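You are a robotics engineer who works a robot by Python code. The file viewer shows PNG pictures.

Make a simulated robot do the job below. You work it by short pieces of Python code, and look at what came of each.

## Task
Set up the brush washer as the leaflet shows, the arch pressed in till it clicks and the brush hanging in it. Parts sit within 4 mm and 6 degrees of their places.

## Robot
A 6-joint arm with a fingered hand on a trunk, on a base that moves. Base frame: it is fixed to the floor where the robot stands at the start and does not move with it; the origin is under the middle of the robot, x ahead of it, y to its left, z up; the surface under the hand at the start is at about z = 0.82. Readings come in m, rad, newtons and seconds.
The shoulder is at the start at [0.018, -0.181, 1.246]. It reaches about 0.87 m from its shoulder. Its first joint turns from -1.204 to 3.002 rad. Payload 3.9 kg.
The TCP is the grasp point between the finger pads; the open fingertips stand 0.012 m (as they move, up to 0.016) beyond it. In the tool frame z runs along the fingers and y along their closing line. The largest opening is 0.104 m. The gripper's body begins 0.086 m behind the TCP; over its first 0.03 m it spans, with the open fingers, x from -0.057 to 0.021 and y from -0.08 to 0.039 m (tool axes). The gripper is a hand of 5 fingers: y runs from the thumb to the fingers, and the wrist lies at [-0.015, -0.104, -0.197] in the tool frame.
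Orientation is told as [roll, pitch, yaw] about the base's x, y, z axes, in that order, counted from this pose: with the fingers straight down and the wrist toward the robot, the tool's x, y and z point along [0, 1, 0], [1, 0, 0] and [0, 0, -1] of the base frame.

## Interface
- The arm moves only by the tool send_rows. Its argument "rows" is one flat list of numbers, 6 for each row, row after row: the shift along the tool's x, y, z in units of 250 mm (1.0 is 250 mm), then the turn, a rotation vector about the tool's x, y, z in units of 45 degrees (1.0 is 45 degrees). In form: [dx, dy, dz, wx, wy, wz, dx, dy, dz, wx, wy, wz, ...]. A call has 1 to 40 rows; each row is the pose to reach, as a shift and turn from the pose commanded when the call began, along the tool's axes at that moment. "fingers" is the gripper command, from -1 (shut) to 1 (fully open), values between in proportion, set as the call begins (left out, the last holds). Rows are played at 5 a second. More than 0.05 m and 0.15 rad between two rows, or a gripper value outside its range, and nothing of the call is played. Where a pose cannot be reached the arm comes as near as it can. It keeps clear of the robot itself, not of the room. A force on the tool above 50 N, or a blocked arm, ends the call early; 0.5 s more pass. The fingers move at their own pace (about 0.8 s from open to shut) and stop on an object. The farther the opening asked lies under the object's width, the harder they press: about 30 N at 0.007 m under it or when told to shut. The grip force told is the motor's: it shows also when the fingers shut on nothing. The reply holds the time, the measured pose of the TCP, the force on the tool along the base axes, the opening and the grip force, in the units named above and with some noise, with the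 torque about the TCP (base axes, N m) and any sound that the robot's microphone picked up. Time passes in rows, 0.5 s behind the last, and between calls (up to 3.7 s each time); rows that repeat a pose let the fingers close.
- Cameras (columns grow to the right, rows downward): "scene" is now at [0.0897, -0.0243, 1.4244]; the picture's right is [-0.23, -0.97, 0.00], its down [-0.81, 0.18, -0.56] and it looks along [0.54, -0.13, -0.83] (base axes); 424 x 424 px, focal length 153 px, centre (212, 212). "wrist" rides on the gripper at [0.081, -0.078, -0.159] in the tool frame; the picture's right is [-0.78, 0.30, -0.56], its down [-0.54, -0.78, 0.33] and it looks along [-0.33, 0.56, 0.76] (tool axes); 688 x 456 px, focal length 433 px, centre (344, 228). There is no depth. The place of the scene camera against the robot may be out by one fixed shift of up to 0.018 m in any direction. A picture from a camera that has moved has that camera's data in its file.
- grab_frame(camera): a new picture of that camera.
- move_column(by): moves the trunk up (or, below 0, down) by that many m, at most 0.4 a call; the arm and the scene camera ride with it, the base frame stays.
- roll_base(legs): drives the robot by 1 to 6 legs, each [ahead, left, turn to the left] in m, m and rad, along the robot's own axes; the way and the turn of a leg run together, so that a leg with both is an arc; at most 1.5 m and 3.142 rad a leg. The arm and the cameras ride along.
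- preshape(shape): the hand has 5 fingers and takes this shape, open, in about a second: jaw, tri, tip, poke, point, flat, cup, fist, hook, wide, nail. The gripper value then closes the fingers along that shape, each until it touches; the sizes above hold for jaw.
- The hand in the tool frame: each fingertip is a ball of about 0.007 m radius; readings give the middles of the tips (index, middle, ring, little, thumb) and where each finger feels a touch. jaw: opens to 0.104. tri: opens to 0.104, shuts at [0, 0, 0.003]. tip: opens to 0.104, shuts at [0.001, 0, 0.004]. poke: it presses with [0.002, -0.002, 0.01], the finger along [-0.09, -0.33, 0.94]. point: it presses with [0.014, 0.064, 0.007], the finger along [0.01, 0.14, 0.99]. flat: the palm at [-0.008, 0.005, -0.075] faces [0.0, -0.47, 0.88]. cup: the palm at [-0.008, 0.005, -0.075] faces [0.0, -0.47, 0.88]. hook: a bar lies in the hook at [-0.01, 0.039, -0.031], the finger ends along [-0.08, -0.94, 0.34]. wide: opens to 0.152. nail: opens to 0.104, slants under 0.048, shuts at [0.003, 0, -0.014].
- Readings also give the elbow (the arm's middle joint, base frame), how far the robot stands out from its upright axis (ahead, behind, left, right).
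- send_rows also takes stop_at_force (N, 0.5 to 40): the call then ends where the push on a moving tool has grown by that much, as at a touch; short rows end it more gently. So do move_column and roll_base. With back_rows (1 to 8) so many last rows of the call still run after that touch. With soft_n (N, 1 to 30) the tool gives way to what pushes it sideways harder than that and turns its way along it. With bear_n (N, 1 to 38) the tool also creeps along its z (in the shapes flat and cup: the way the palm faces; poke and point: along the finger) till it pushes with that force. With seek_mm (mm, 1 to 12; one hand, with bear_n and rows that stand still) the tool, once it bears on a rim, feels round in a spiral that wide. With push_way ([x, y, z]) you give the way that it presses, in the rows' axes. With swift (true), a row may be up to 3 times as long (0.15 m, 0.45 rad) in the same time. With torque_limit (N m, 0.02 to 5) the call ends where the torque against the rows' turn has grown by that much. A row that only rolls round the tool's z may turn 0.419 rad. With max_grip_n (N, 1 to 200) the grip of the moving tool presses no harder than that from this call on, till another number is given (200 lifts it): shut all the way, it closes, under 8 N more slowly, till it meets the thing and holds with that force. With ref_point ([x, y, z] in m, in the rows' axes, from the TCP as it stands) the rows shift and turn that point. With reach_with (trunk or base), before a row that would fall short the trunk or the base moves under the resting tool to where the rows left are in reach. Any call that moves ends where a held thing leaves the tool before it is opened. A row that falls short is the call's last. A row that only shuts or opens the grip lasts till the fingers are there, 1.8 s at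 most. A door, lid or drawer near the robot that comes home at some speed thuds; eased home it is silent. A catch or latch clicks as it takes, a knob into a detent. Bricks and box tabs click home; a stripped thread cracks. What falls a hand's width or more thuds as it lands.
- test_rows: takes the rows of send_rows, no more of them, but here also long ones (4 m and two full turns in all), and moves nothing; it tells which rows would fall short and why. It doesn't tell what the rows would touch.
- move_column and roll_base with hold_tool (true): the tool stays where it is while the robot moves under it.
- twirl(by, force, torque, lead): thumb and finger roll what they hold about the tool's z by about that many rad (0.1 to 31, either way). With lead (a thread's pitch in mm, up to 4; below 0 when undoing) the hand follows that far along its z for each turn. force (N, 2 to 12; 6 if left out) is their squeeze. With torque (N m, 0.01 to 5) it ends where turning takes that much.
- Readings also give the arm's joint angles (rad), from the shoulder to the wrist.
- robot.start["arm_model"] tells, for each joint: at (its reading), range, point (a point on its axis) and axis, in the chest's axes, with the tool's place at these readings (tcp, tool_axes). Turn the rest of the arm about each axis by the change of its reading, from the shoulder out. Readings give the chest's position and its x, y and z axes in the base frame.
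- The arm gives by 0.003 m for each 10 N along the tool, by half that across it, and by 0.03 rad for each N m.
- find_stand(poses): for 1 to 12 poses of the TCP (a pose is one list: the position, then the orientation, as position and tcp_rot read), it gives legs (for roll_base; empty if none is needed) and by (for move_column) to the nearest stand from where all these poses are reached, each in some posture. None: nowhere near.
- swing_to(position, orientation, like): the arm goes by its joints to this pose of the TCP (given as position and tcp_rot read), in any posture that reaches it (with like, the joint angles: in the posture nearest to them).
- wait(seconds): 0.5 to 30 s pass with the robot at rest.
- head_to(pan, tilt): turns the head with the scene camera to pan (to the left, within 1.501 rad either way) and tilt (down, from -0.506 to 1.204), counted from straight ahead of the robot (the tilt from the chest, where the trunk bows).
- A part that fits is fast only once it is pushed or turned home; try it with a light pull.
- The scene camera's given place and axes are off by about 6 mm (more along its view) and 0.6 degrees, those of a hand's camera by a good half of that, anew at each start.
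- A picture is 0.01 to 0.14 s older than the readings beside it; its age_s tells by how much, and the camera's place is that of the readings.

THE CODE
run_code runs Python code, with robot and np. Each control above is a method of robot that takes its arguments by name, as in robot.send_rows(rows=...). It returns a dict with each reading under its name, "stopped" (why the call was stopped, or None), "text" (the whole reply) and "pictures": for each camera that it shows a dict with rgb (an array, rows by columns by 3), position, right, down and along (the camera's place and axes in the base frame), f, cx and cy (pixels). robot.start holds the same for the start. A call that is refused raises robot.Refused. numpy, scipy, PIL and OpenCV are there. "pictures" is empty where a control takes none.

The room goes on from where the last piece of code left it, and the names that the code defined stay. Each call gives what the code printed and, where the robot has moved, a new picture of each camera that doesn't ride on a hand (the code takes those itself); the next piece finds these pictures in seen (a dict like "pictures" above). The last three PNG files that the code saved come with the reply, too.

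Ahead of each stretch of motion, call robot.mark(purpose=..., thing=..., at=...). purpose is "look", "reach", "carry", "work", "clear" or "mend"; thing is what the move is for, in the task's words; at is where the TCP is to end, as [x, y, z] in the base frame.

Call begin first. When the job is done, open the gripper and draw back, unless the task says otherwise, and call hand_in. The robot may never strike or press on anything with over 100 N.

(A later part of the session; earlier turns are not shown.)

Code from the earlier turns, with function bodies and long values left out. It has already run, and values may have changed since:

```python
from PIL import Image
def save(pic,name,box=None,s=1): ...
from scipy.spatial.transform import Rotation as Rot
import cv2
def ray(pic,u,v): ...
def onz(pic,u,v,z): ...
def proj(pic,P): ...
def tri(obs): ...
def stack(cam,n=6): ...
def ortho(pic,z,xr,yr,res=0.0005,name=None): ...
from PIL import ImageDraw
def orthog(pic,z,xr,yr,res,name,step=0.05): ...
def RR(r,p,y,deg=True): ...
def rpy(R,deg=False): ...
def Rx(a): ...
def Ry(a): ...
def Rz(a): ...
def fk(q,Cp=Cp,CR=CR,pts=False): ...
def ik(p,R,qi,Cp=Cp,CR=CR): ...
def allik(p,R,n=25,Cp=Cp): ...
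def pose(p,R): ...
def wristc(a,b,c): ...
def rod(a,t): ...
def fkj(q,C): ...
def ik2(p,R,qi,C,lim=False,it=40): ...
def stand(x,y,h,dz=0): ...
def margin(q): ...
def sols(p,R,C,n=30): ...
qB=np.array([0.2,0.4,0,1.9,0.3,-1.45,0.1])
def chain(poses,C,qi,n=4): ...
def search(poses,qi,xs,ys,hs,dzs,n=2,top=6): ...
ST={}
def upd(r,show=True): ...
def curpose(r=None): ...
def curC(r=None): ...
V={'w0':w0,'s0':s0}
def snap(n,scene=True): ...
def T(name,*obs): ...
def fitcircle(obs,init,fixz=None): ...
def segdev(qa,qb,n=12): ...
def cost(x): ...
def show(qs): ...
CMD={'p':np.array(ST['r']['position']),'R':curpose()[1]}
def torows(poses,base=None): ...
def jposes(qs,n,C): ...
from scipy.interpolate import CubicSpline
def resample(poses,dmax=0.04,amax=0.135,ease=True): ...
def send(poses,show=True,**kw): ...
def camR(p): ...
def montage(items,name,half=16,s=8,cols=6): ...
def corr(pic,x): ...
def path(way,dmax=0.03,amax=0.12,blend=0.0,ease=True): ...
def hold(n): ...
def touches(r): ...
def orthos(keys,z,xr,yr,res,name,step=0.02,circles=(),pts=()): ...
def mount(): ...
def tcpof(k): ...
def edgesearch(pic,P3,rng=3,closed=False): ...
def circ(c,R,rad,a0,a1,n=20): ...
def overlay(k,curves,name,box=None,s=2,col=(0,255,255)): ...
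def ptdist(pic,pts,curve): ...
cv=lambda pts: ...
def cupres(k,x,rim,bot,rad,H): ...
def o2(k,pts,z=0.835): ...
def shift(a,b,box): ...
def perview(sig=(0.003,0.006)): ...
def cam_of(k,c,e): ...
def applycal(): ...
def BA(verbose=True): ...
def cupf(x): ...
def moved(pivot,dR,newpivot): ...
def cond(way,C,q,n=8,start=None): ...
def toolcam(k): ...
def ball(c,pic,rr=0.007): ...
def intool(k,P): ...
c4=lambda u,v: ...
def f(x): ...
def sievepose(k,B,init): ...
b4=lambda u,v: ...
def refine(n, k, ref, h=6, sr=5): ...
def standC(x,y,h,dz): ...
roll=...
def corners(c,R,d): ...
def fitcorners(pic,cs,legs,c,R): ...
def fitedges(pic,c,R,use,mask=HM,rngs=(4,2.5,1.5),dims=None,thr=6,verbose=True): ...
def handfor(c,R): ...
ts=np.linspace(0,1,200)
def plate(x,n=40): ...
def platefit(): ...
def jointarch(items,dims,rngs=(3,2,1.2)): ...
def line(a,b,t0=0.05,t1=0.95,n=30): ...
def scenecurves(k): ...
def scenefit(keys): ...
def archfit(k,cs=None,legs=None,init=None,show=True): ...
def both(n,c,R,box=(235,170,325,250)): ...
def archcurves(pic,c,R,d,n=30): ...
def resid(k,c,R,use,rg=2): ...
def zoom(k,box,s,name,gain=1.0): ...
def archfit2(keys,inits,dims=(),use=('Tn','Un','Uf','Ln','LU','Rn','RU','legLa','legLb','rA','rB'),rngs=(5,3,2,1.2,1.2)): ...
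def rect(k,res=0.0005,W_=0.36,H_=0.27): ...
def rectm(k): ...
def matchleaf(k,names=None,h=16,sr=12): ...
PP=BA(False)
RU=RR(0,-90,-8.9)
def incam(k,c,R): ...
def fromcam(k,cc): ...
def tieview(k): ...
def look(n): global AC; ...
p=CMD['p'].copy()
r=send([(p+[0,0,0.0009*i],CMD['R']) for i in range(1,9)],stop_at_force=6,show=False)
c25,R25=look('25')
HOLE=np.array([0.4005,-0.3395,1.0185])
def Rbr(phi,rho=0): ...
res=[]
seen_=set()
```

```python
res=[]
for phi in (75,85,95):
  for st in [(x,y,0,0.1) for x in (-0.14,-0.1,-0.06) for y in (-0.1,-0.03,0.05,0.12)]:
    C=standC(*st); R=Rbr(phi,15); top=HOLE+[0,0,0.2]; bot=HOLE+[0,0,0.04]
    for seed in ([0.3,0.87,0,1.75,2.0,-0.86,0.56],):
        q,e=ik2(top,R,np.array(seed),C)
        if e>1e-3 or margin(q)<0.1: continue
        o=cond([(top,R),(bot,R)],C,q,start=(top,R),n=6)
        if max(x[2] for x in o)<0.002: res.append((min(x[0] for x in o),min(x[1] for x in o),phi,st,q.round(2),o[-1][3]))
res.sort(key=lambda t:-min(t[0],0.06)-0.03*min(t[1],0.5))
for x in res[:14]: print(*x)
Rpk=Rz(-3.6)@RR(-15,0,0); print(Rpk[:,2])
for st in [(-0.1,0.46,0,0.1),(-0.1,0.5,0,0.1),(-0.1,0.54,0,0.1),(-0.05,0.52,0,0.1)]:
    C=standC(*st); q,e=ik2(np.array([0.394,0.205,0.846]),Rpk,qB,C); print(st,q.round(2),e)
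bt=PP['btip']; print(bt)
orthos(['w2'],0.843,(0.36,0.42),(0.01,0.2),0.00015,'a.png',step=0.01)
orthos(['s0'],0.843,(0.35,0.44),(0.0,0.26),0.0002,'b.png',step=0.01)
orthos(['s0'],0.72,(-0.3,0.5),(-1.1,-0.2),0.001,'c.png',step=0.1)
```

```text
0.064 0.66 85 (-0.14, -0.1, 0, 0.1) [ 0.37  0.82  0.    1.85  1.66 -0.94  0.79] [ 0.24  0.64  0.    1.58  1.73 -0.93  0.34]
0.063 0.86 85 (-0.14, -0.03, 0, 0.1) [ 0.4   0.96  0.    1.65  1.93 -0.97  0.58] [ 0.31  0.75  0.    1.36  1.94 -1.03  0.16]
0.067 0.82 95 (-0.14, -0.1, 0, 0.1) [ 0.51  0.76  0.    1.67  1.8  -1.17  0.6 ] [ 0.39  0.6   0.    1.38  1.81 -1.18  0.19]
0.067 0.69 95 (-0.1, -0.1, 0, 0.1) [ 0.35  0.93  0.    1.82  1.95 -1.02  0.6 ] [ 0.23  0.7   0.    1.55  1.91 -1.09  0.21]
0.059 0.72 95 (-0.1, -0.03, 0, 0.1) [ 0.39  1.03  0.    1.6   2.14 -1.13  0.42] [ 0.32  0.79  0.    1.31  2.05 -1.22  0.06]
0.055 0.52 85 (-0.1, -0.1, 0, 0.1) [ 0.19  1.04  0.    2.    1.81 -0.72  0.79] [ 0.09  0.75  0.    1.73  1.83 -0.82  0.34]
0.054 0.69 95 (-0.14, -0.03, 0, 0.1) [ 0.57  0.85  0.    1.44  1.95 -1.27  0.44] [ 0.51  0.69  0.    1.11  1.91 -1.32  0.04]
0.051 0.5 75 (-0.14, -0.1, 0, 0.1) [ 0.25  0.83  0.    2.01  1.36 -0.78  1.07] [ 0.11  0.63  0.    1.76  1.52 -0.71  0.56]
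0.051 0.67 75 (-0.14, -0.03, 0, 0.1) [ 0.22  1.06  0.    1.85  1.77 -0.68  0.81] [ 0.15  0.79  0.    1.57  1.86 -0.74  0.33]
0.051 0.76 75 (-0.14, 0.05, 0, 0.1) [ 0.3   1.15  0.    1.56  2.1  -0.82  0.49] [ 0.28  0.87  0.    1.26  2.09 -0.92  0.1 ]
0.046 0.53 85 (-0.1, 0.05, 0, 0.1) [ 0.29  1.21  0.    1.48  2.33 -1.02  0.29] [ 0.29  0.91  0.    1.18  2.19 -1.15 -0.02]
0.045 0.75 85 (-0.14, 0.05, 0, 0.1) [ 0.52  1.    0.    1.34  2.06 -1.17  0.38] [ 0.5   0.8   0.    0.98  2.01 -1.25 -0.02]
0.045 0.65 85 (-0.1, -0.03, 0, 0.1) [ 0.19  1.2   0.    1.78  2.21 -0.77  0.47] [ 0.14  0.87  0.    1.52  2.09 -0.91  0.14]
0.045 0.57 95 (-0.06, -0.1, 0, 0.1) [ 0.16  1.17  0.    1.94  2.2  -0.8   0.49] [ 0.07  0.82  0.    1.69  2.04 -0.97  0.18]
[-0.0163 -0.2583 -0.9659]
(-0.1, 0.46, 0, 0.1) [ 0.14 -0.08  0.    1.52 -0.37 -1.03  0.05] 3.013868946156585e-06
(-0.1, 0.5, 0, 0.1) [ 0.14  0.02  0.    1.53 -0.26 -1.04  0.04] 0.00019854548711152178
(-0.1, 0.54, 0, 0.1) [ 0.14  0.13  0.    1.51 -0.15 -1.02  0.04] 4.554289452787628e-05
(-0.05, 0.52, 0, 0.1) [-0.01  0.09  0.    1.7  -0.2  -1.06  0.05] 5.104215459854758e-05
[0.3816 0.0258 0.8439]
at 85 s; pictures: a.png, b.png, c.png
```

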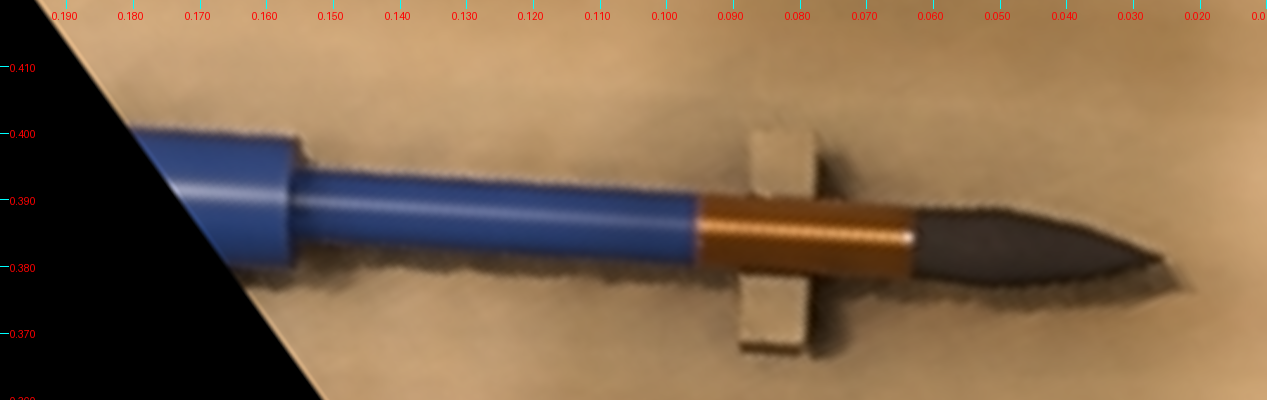

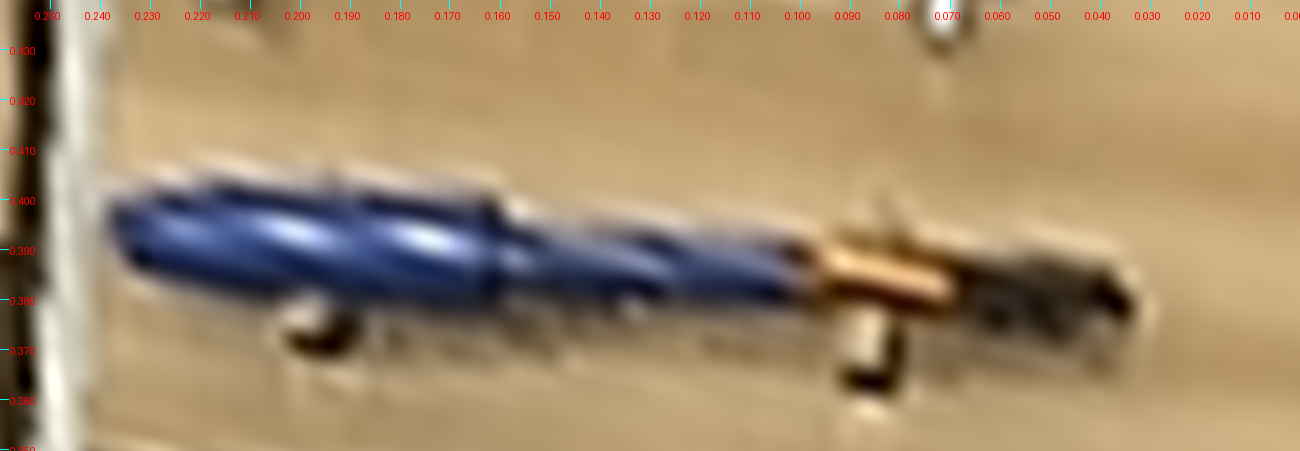

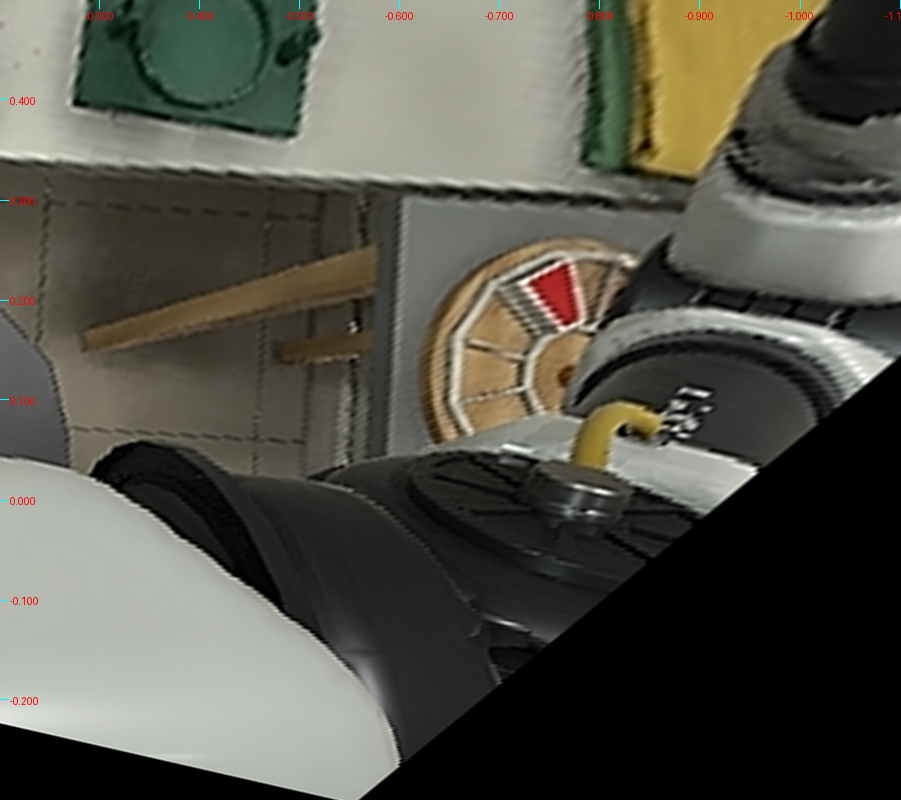

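```python
CMD['p'],CMD['R']=tcpof('w25'); p=CMD['p'].copy(); Rr=CMD['R']
pb=p-0.07*RU[:,2]+[0,0,0.012]
ps=[(p-[0,0,0.002],Rr)]*3+path([(p-0.035*RU[:,2]-[0,0,0.002],Rr),(pb,Rr)],0.022,blend=0.01)
tt=robot.test_rows(rows=torows(ps))['text']; print(tt)
robot.mark(purpose='clear',thing='arch',at=pb.tolist())
r=send(ps,fingers=0.0); touches(r)
snap('26'); applycal(); save(V['w26'],'w26.png',s=2)
if not r['stopped']:
    robot.mark(purpose='reach',thing='brush',at=[0.393,0.198,0.846])
    upd(robot.preshape(shape='tri'),False)
    r=roll([[-0.075,0.435,0]]); snap('27'); applycal(); save(V['s27'],'a.png',(215,150,375,250),8)
```

```text
every row is in reach
fingertips at the last pose, as now bent (base frame): [[0.337, -0.3, 1.036], [0.334, -0.318, 1.037], [0.328, -0.333, 1.036], [0.313, -0.346, 1.037], [0.335, -0.308, 1.015]]
{'t': 86.8, 'stopped': None, 'position': [0.3323, -0.306, 1.0281], 'tcp_rot': [-1.534, -1.463, 1.364], 'wrist_force': [-0.6, 0.4, -0.2], 'ft_torque': [-0.02, 0.01, 0.04], 'grip_width': 0.0513, 'grasp_force': 0.1, 'joint angles': [-0.518, 0.459, 0.0, 1.737, 0.585, 1.019, -0.325], 'robot x, y, heading': [-0.0314, 0.0853, 0.003]}
    fingertips: [[0.0055, 0.0334, 0.0043], [-0.0107, 0.0326, 0.0039], [-0.0275, 0.0333, 0.0003], [-0.0419, 0.0353, -0.0119], [0.0004, -0.0347, 0.0025]]
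    elbow: [-0.1421, -0.2418, 1.0728]
    joints allow a turn about the tool's z of: [2.443, -1.222]
{'t': 91.3, 'stopped': None, 'position': [0.2553, 0.1282, 1.0278], 'tcp_rot': [-1.539, -1.466, 1.361], 'wrist_force': [-0.3, 0.0, -0.4], 'ft_torque': [0.0, 0.04, 0.02], 'grip_width': 0.1012, 'grasp_force': 0.0, 'joint angles': [-0.52, 0.459, 0.0, 1.737, 0.585, 1.021, -0.323], 'robot x, y, heading': [-0.1018, 0.5198, -0.004]}
at 91 s; pictures: scene, w26.png, a.png
```

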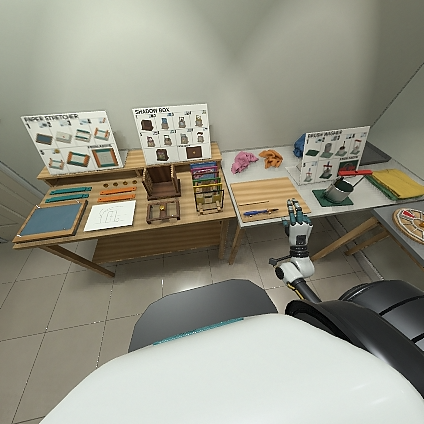

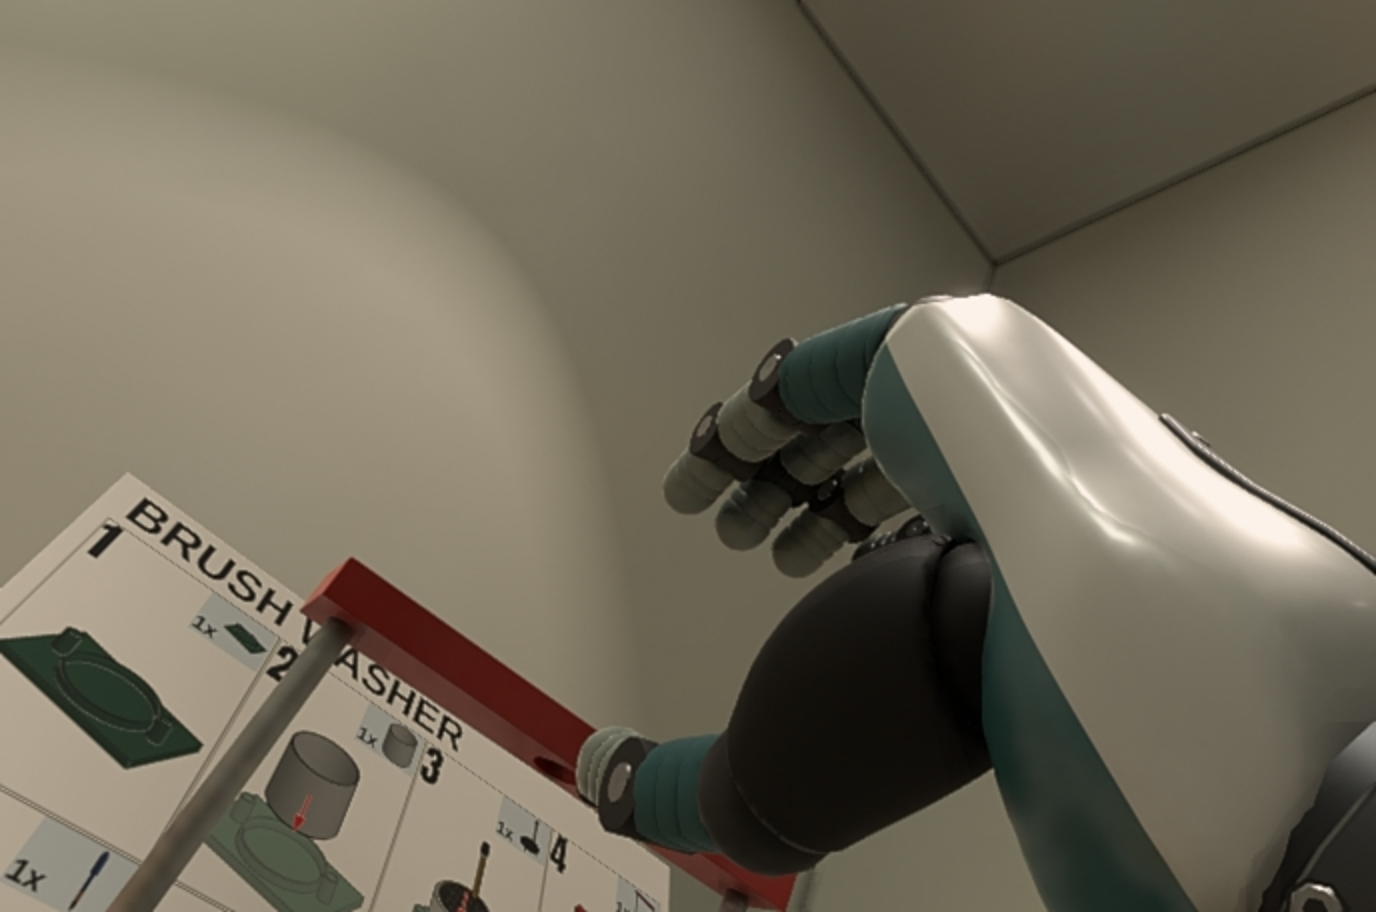

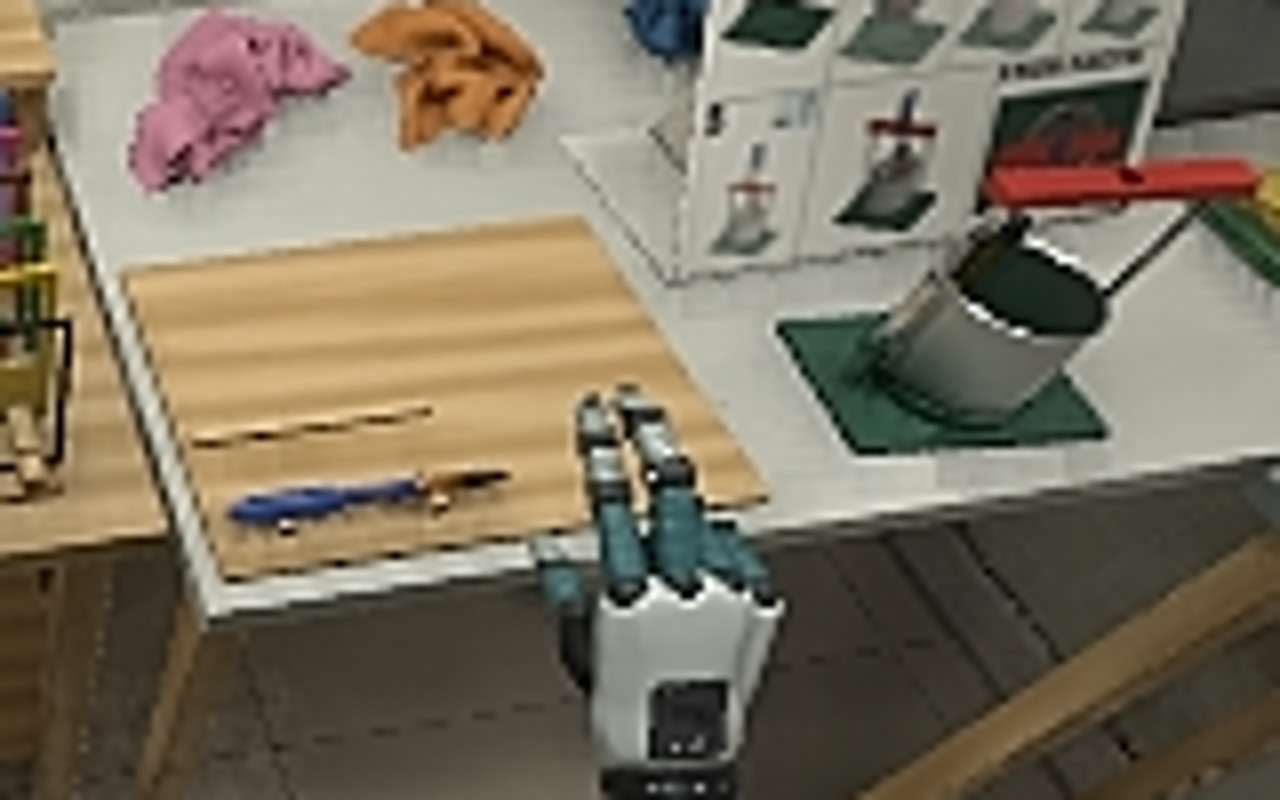

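```python
Rpk=Rz(-3.8)@RR(-15,0,0); gpt=np.array([0.3928,0.198,0.843]); pgk=gpt-0.0035*Rpk[:,2]; prek=pgk-0.065*Rpk[:,2]
ph,Rh=tcpof('w27'); CMD['p'],CMD['R']=ph,Rh
C=curC(); qn=np.array(ST['r']['joint angles']); C1=(C[0]+ph-fkj(qn,C)[0],C[1]); qa,_=ik2(ph,Rh,qn,C1)
qe,e=ik2(prek,Rpk,np.array([0.14,0.08,0,1.6,-0.2,-1.1,0.04]),C1); print(qa,qe,e)
qmid=(qa+qe)/2+np.array([0.0,0,0,0.08,0,0,0])
cs=CubicSpline([0,0.5,1],[qa,qmid,qe],bc_type='natural'); P=[fkj(cs(t),C1) for t in ts]
for t,a in list(zip(ts,P))[::22]: print(cs(t).round(2),a[0].round(3),'cam',(a[0]+a[1]@[0.081,-0.079,-0.158]).round(2),'wr',a[3][4].round(2))
ps=resample([(a[0],a[1]) for a in P],0.03,0.125); print(len(ps))
tt=robot.test_rows(rows=torows(ps+[(pgk,Rpk)]))['text']; print(tt)
if tt.startswith('every') and min(a[0][2] for a in P)>0.9:
    robot.mark(purpose='reach',thing='brush',at=pgk.tolist())
    r=send(ps+ps[-1:],fingers=-0.1); touches(r); snap('28'); applycal()
    overlay('w28',[line(np.array([0.3814,0.0255,0.843]),np.array([0.3953,0.236,0.843]),0,1,40)],'w28.png')
```

```text
[-0.521   0.459   0.      1.7394  0.5881  1.019  -0.3237] [ 0.2003  0.0489  0.      1.6808 -0.213  -1.2427 -0.0183] 2.9416005069373263e-05
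[-0.52  0.46  0.    1.74  0.59  1.02 -0.32] [0.255 0.128 1.028] cam [0.11 0.23 0.94] wr [0.06 0.14 0.93]
[-0.44  0.41  0.    1.76  0.5   0.77 -0.29] [0.301 0.158 1.014] cam [0.14 0.25 0.95] wr [0.09 0.15 0.94]
[-0.36  0.37  0.    1.78  0.41  0.52 -0.26] [0.34  0.183 1.   ] cam [0.17 0.26 0.96] wr [0.12 0.17 0.96]
[-0.28  0.32  0.    1.79  0.32  0.27 -0.22] [0.372 0.201 0.986] cam [0.19 0.28 0.97] wr [0.15 0.18 0.98]
[-0.2   0.28  0.    1.79  0.23  0.02 -0.19] [0.397 0.212 0.97 ] cam [0.22 0.29 0.98] wr [0.18 0.19 1.  ]
[-0.12  0.23  0.    1.79  0.15 -0.23 -0.15] [0.414 0.217 0.953] cam [0.24 0.3  0.99] wr [0.2  0.21 1.02]
[-0.04  0.19  0.    1.77  0.06 -0.48 -0.12] [0.422 0.217 0.935] cam [0.26 0.31 1.  ] wr [0.23 0.22 1.04]
[ 0.04  0.14  0.    1.74 -0.03 -0.73 -0.09] [0.421 0.215 0.92 ] cam [0.28 0.32 1.01] wr [0.25 0.23 1.06]
[ 0.12  0.1   0.    1.71 -0.12 -0.98 -0.05] [0.412 0.214 0.91 ] cam [0.3  0.33 1.02] wr [0.27 0.24 1.08]
[ 0.2   0.05  0.    1.68 -0.21 -1.23 -0.02] [0.395 0.216 0.909] cam [0.32 0.34 1.04] wr [0.29 0.26 1.1 ]
16
every row is in reach
fingertips at the last pose, as now bent (base frame): [[0.452, 0.202, 0.842], [0.451, 0.185, 0.845], [0.386, 0.189, 0.907], [0.384, 0.18, 0.916], [0.334, 0.201, 0.845]]
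{'t': 95.0, 'stopped': None, 'position': [0.3946, 0.2159, 0.9096], 'tcp_rot': [-0.264, 0.005, -0.069], 'wrist_force': [0.0, -0.1, -0.9], 'ft_torque': [0.0, -0.02, 0.03], 'grip_width': 0.0465, 'grasp_force': 0.0, 'joint angles': [0.201, 0.049, 0.0, 1.677, -0.218, -1.243, -0.016], 'robot x, y, heading': [-0.1018, 0.5197, -0.004]}
    fingertips: [[0.0089, 0.0301, 0.004], [-0.0087, 0.0298, 0.0047], [-0.025, -0.0075, -0.0558], [-0.0358, -0.0081, -0.0622], [0.0, -0.0318, 0.0031]]
    elbow: [0.0012, 0.323, 1.0289]
    joints allow a turn about the tool's z of: [2.618, -2.443]
at 95 s; pictures: scene, w28.png
```

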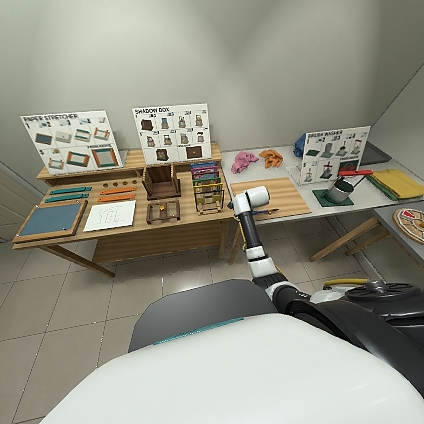

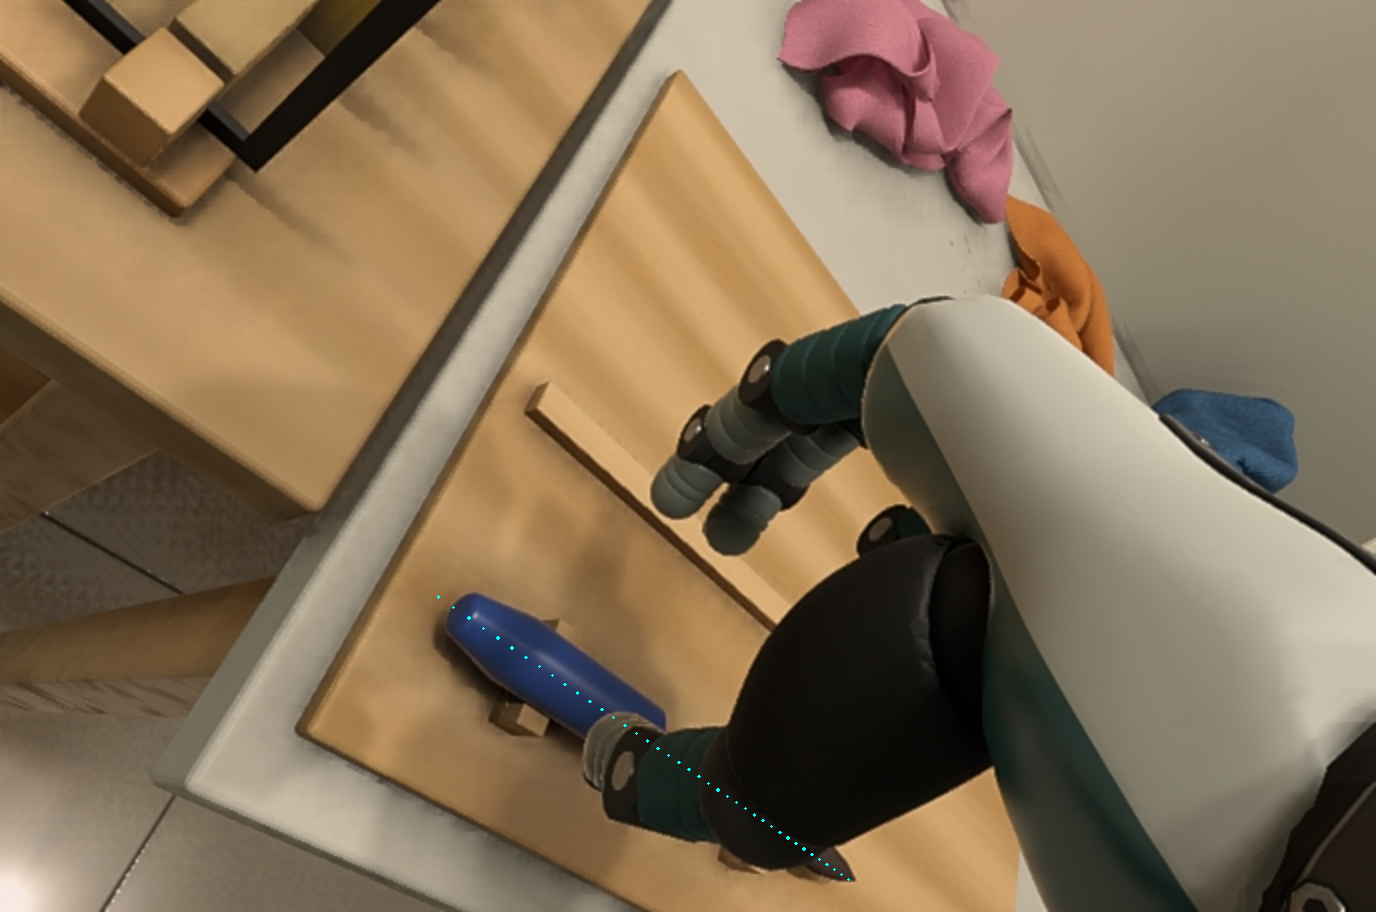

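```python
for n,uv in dict(matFL=(680,69),pink=(777,59),btip=(856,881)).items(): print(n,2*proj(V['w28'],PP[n]),uv)
ax=np.array([0.0086,0.1305,0]);ax/=np.linalg.norm(ax); SH=np.array([0.390,0.156,0.843])
def onaxisplane(pic,SH,ax,s0,s1,hw=0.02,res=0.00012,name='a.png'):
    v=SH+ax*(s0+s1)/2-pic['position']; side=np.cross(ax,v); side/=np.linalg.norm(side)
    s,t=np.meshgrid(np.arange(s1,s0,-res),np.arange(hw,-hw,-res)); P=SH+s[...,None]*ax+t[...,None]*side
    uv=proj(pic,P).astype(np.float32); im=cv2.remap(np.asarray(pic['rgb'],np.float32),uv[...,0]-0.5,uv[...,1]-0.5,cv2.INTER_CUBIC)
    im=Image.fromarray(np.clip(im*1.3,0,255).astype(np.uint8)); d=ImageDraw.Draw(im)
    for x in np.arange(np.ceil(s0/0.01)*0.01,s1,0.01): c=(s1-x)/res; d.line([(c,0),(c,10)],fill='cyan'); d.text((c-10,12),'%.2f'%x,fill='red')
    d.line([(0,hw/res),(im.width,hw/res)],fill='cyan'); im.save(name); return side
print(onaxisplane(V['w28'],SH,ax,-0.01,0.09,0.025,0.0001))
orthos(['w28'],0.8345,(0.365,0.42),(0.15,0.25),0.0001,'b.png',step=0.01)
```

```text
matFL [682.6581  70.4424] (680, 69)
pink [777.6615  59.6066] (777, 59)
btip [850.2964 879.2965] (856, 881)
[-0.9322  0.0614 -0.3567]
at 95 s; pictures: a.png, b.png
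```

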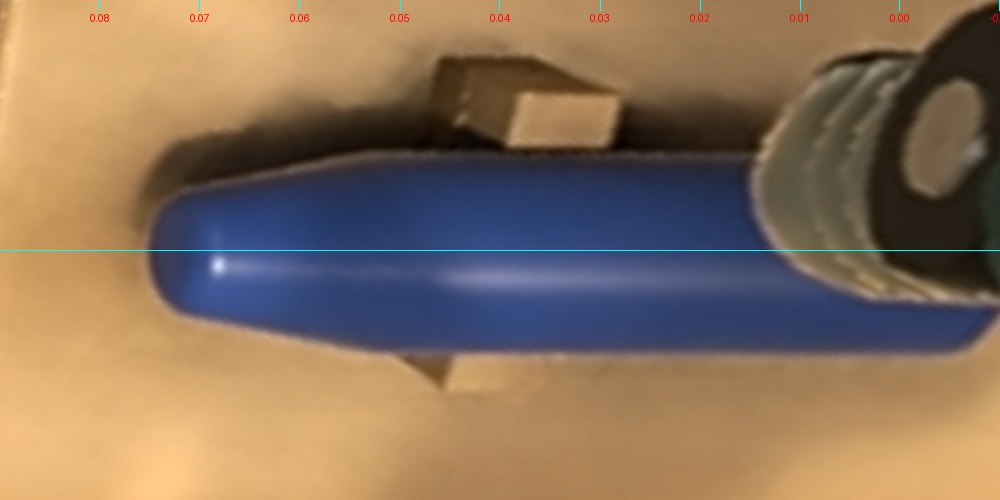

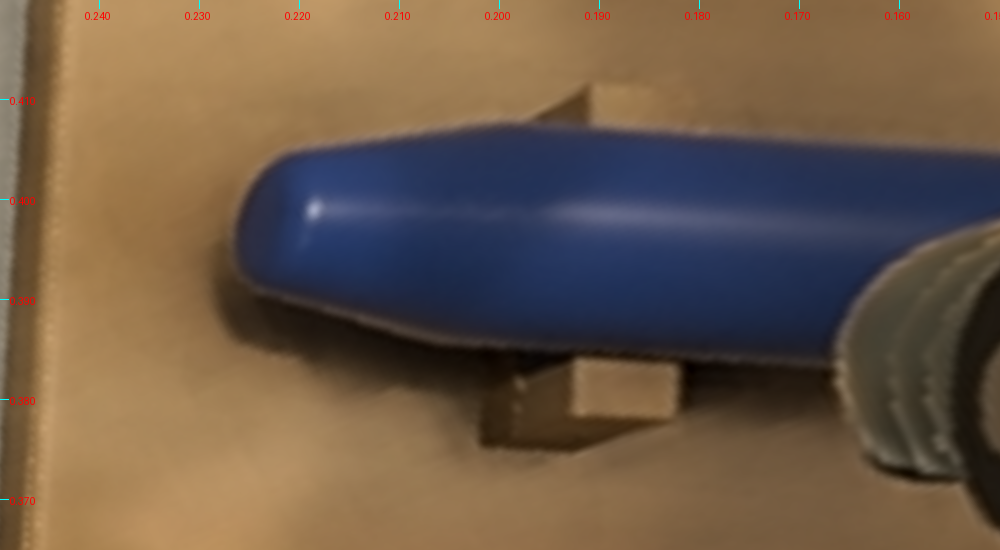

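```python
g=onz(V['w28'],*proj(V['w28'],SH+ax*0.0585),0.8436); gt=intool('w28',g); print(g,gt)
p=CMD['p']+CMD['R']@(gt-[0,-0.0005,0.0040]); print(p)
robot.mark(purpose='reach',thing='brush',at=p.tolist())
ps=path([(p-0.03*Rpk[:,2],Rpk),(p,Rpk)],0.016,blend=0.012)
r=send(ps+ps[-1:],fingers=-0.2); touches(r)
snap('29',False); applycal()
overlay('w29',[line(np.array([0.3814,0.0255,0.8436]),SH+ax*0.072+[0,0,0.0006],0,1,40)],'w29.png',(200,200,540,456),4)
```

```text
[0.3936 0.2148 0.8436] [ 0.0163 -0.0022  0.0642]
[0.3923 0.216  0.8468]
{'t': 96.5, 'stopped': None, 'position': [0.3928, 0.216, 0.8472], 'tcp_rot': [-0.264, 0.005, -0.069], 'wrist_force': [0.3, -0.8, 1.0], 'ft_torque': [0.0, 0.03, 0.0], 'grip_width': 0.0397, 'grasp_force': 0.2, 'joint angles': [0.166, 0.044, 0.0, 1.51, -0.244, -1.045, 0.037], 'robot x, y, heading': [-0.1018, 0.5197, -0.004]}
    fingertips: [[0.0094, 0.0284, 0.0032], [-0.0101, 0.0284, 0.0044], [-0.025, -0.0075, -0.0558], [-0.0374, -0.0079, -0.0613], [-0.0009, -0.0285, 0.0033]]
    elbow: [-0.0126, 0.3224, 1.0267]
    joints allow a turn about the tool's z of: [2.094, -2.094]
at 97 s; pictures: scene, w29.png
```

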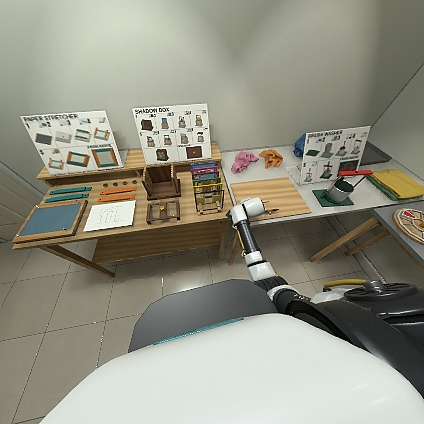

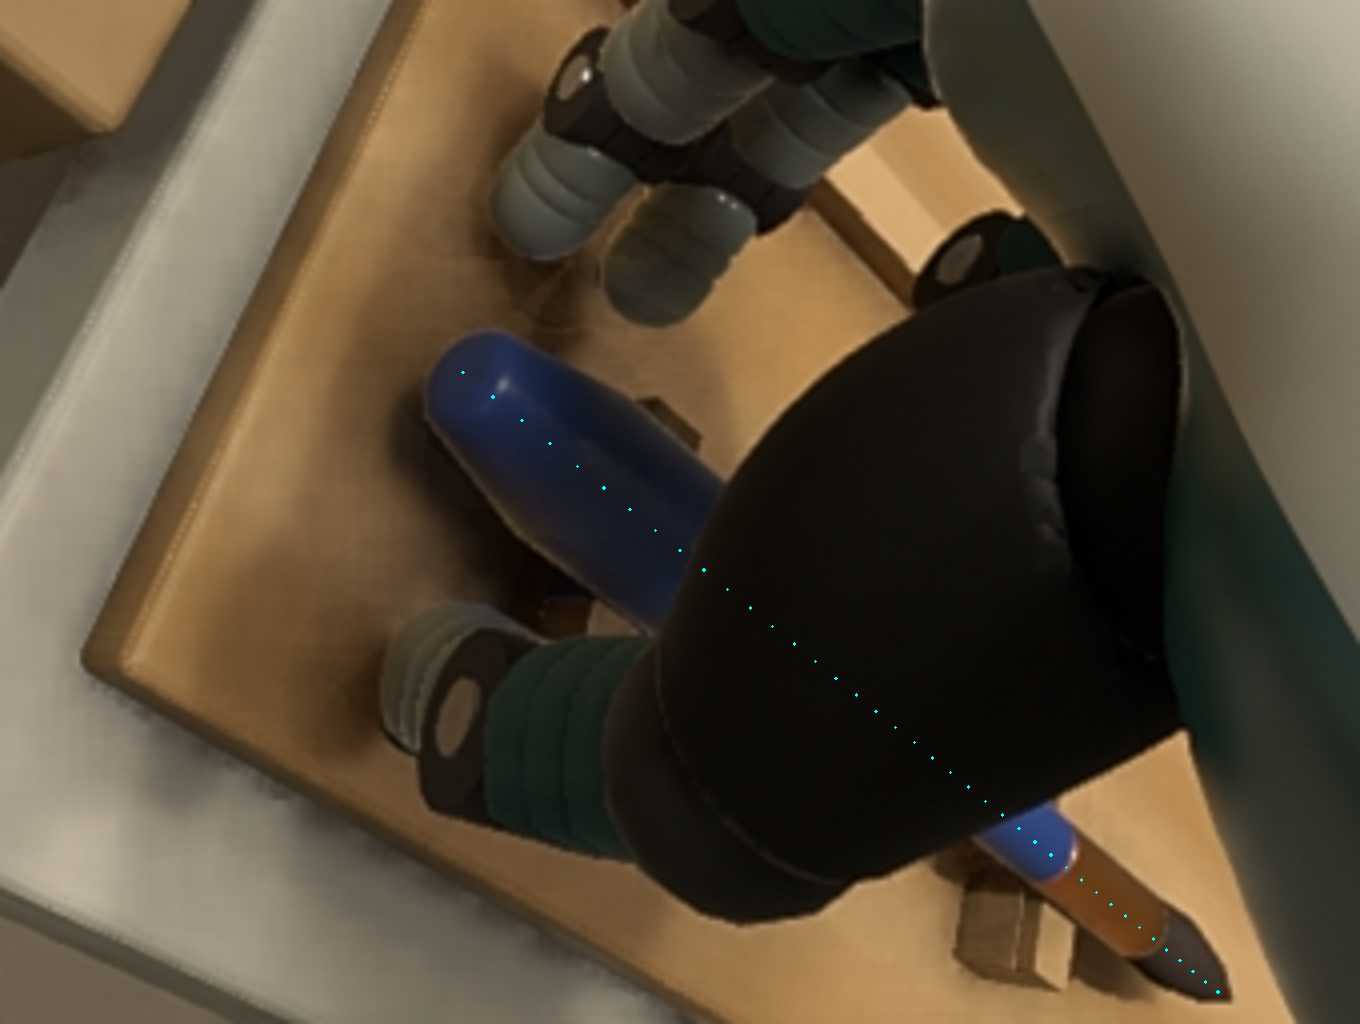

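```python
print([intool('w29',SH+[0,0,0.0006]+ax*s_) for s_ in (0.072,0.0585,0.042,0,-0.131)])
r=send(hold(4),fingers=-1,max_grip_n=14); touches(r)
snap('30',False); applycal()
overlay('w30',[line(np.array([0.3814,0.0255,0.8436]),SH+ax*0.072+[0,0,0.0006],0,1,40)],'w30.png',(200,200,540,456),4)
```

```text
[array([0.0127, 0.0004, 0.0008]), array([-0.0003,  0.0005,  0.0043]), array([-0.0163,  0.0006,  0.0086]), array([-0.0569,  0.0008,  0.0195]), array([-0.1834,  0.0015,  0.0534])]
{'t': 99.3, 'stopped': None, 'position': [0.3925, 0.2158, 0.8471], 'tcp_rot': [-0.262, 0.004, -0.067], 'wrist_force': [1.3, 0.7, 0.5], 'ft_torque': [-0.05, -0.01, -0.02], 'grip_width': 0.0087, 'grasp_force': 14.4, 'joint angles': [0.164, 0.044, 0.0, 1.511, -0.244, -1.045, 0.037], 'robot x, y, heading': [-0.1018, 0.5197, -0.004]}
    mean force: [0.55, -0.17, 0.12]
    fingertips: [[0.0089, 0.0076, 0.0041], [-0.0093, 0.0111, 0.0041], [-0.0248, -0.0068, -0.065], [-0.0373, -0.0061, -0.0705], [-0.0001, -0.0151, 0.0027]]
    touch: [[0.0073, 0.0043, 0.0018], [-0.0087, 0.0083, 0.0042], -, -, [-0.0008, -0.011, 0.0016]]
    elbow: [-0.0107, 0.3237, 1.028]
    joints allow a turn about the tool's z of: [2.094, -2.094]
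at 99 s; pictures: scene, w30.png
```

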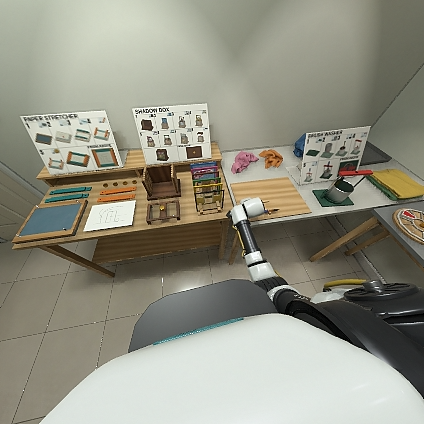

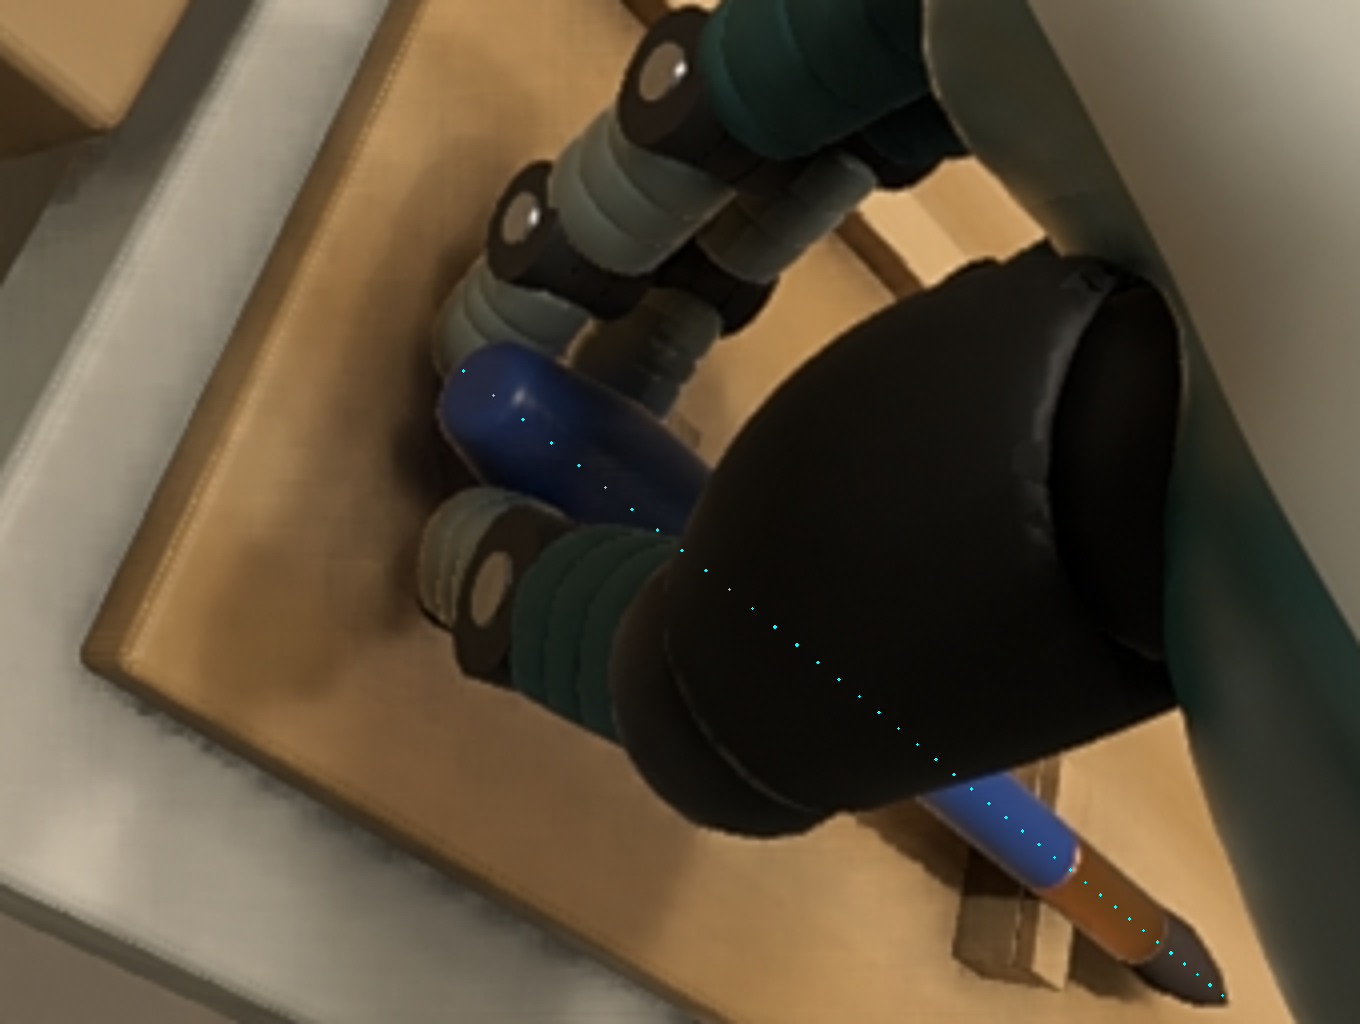

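```python
ph,Rh=tcpof('w30'); CMD['p'],CMD['R']=ph,Rh
dB=np.array([-0.966,0,0.259]); tipT=np.array([-0.1845,0,0.0535])
RB=Rbr(88,15); print(RB@dB)
def Rmid(t): return Rot.from_rotvec(Rot.from_matrix(RB@Rh.T).as_rotvec()*t).as_matrix()@Rh
way=[(ph+[0,0,0.035],Rmid(0.02)),([0.395,0.215,0.99],Rmid(0.33)),([0.40,0.225,1.13],Rmid(0.75)),([0.405,0.235,1.245],RB)]
C=curC(); qn=np.array(ST['r']['joint angles'])
for o in cond(way,C,qn): print(*o)
ps=path(way,0.025,0.11,blend=0.03); print(len(ps)); print(np.array([p+R@tipT for p,R in ps]).round(3))
print(robot.test_rows(rows=torows(ps))['text'])
```

```text
[ 0.      0.0002 -1.0001]
0.092 0.45 0.0 [ 0.18  0.07  0.    1.61 -0.17 -1.16  0.02]
0.082 0.51 0.0 [ 0.22  0.46  0.    1.87  0.6  -1.38  0.3 ]
0.064 0.62 0.0 [ 0.25  0.94  0.    1.84  1.56 -1.05  0.56]
0.058 0.68 0.0 [ 0.35  1.06  0.    1.78  2.01 -0.93  0.63]
18
[[0.38  0.024 0.853]
 [0.381 0.024 0.867]
 [0.381 0.026 0.875]
 [0.382 0.03  0.879]
 [0.383 0.037 0.883]
 [0.384 0.045 0.888]
 [0.385 0.057 0.894]
 [0.387 0.07  0.9  ]
 [0.389 0.086 0.908]
 [0.391 0.102 0.917]
 [0.393 0.121 0.928]
 [0.394 0.14  0.94 ]
 [0.396 0.159 0.957]
 [0.398 0.177 0.976]
 [0.4   0.195 0.996]
 [0.402 0.212 1.018]
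 [0.404 0.23  1.041]
 [0.405 0.239 1.053]]
every row is in reach
fingertips at the last pose, as now bent (base frame): [[0.41, 0.242, 1.253], [0.414, 0.237, 1.236], [0.394, 0.167, 1.239], [0.394, 0.159, 1.228], [0.387, 0.239, 1.245]]
at 99 s; pictures: scene
```

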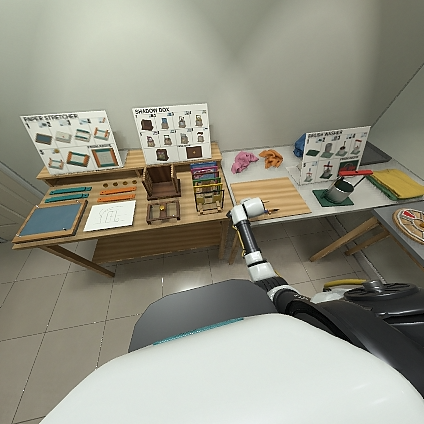

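```python
robot.mark(purpose='carry',thing='brush',at=[0.4005,-0.343,1.078])
r=send(ps+ps[-1:]); touches(r)
snap('31'); applycal()
V['t']=toolcam('w31')
overlay('t',[line(tipT,tipT-dB*0.203,0,1,40)],'w31.png',(200,200,540,456),4); V.pop('t')
ph,Rh=tcpof('w31')
overlay('s31',[line(ph+Rh@tipT,ph+Rh@(tipT-dB*0.203),0,1,12)],'a.png',(225,120,315,210),11)
```

```text
{'t': 100.5, 'stopped': 'stopped in row 4: the held thing left the tool; the commanded pose is now the measured one', 'position': [0.3915, 0.2168, 0.8883], 'tcp_rot': [-0.184, 0.002, -0.067], 'wrist_force': [-0.7, 0.4, -1.0], 'ft_torque': [-0.01, -0.04, 0.0], 'grip_width': 0.0003, 'grasp_force': 5.3, 'joint angles': [0.171, 0.089, 0.0, 1.66, -0.113, -1.196, 0.023], 'robot x, y, heading': [-0.1018, 0.5197, -0.004]}
t: 100.5
position: [0.3915, 0.2168, 0.8883]
tcp_rot: [-0.184, 0.002, -0.067]
wrist_force: [-0.7, 0.4, -1.0]
ft_torque: [-0.01, -0.04, 0.0]
grip_width: 0.0003
grasp_force: 5.3
shape: tri
fingertips: [[0.0097, 0.0044, 0.0032], [-0.0081, 0.0047, 0.0037], [-0.0243, -0.0064, -0.0558], [-0.0357, -0.0078, -0.0621], [-0.0001, -0.0083, 0.0025]]
joint angles: [0.171, 0.089, 0.0, 1.66, -0.113, -1.196, 0.023]
elbow: [-0.0119, 0.3083, 1.0234]
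joints allow a turn about the tool's z of: [2.618, -2.269]
trunk travel left (down, up): [-0.448, 0.009]
robot x, y, heading: [-0.1018, 0.5197, -0.004]
stands out: [0.541, 0.288, 0.284, 0.35]
chest position: [-0.132, 0.5172, 1.3445]
chest axes: [[1.0, -0.0045, -0.0012], [0.0045, 1.0, 0.0018], [0.0012, -0.0018, 1.0]]
head pan, tilt: [-0.229, 0.944]
stopped in row 4: the held thing left the tool; the commanded pose is now the measured one
    fingertips: [[0.0097, 0.0044, 0.0032], [-0.0081, 0.0047, 0.0037], [-0.0243, -0.0064, -0.0558], [-0.0357, -0.0078, -0.0621], [-0.0001, -0.0083, 0.0025]]
    elbow: [-0.0119, 0.3083, 1.0234]
    joints allow a turn about the tool's z of: [2.618, -2.269]
    stopped in row 4: the held thing left the tool; the commanded pose is now the measured one
at 101 s; pictures: scene, w31.png, a.png
```

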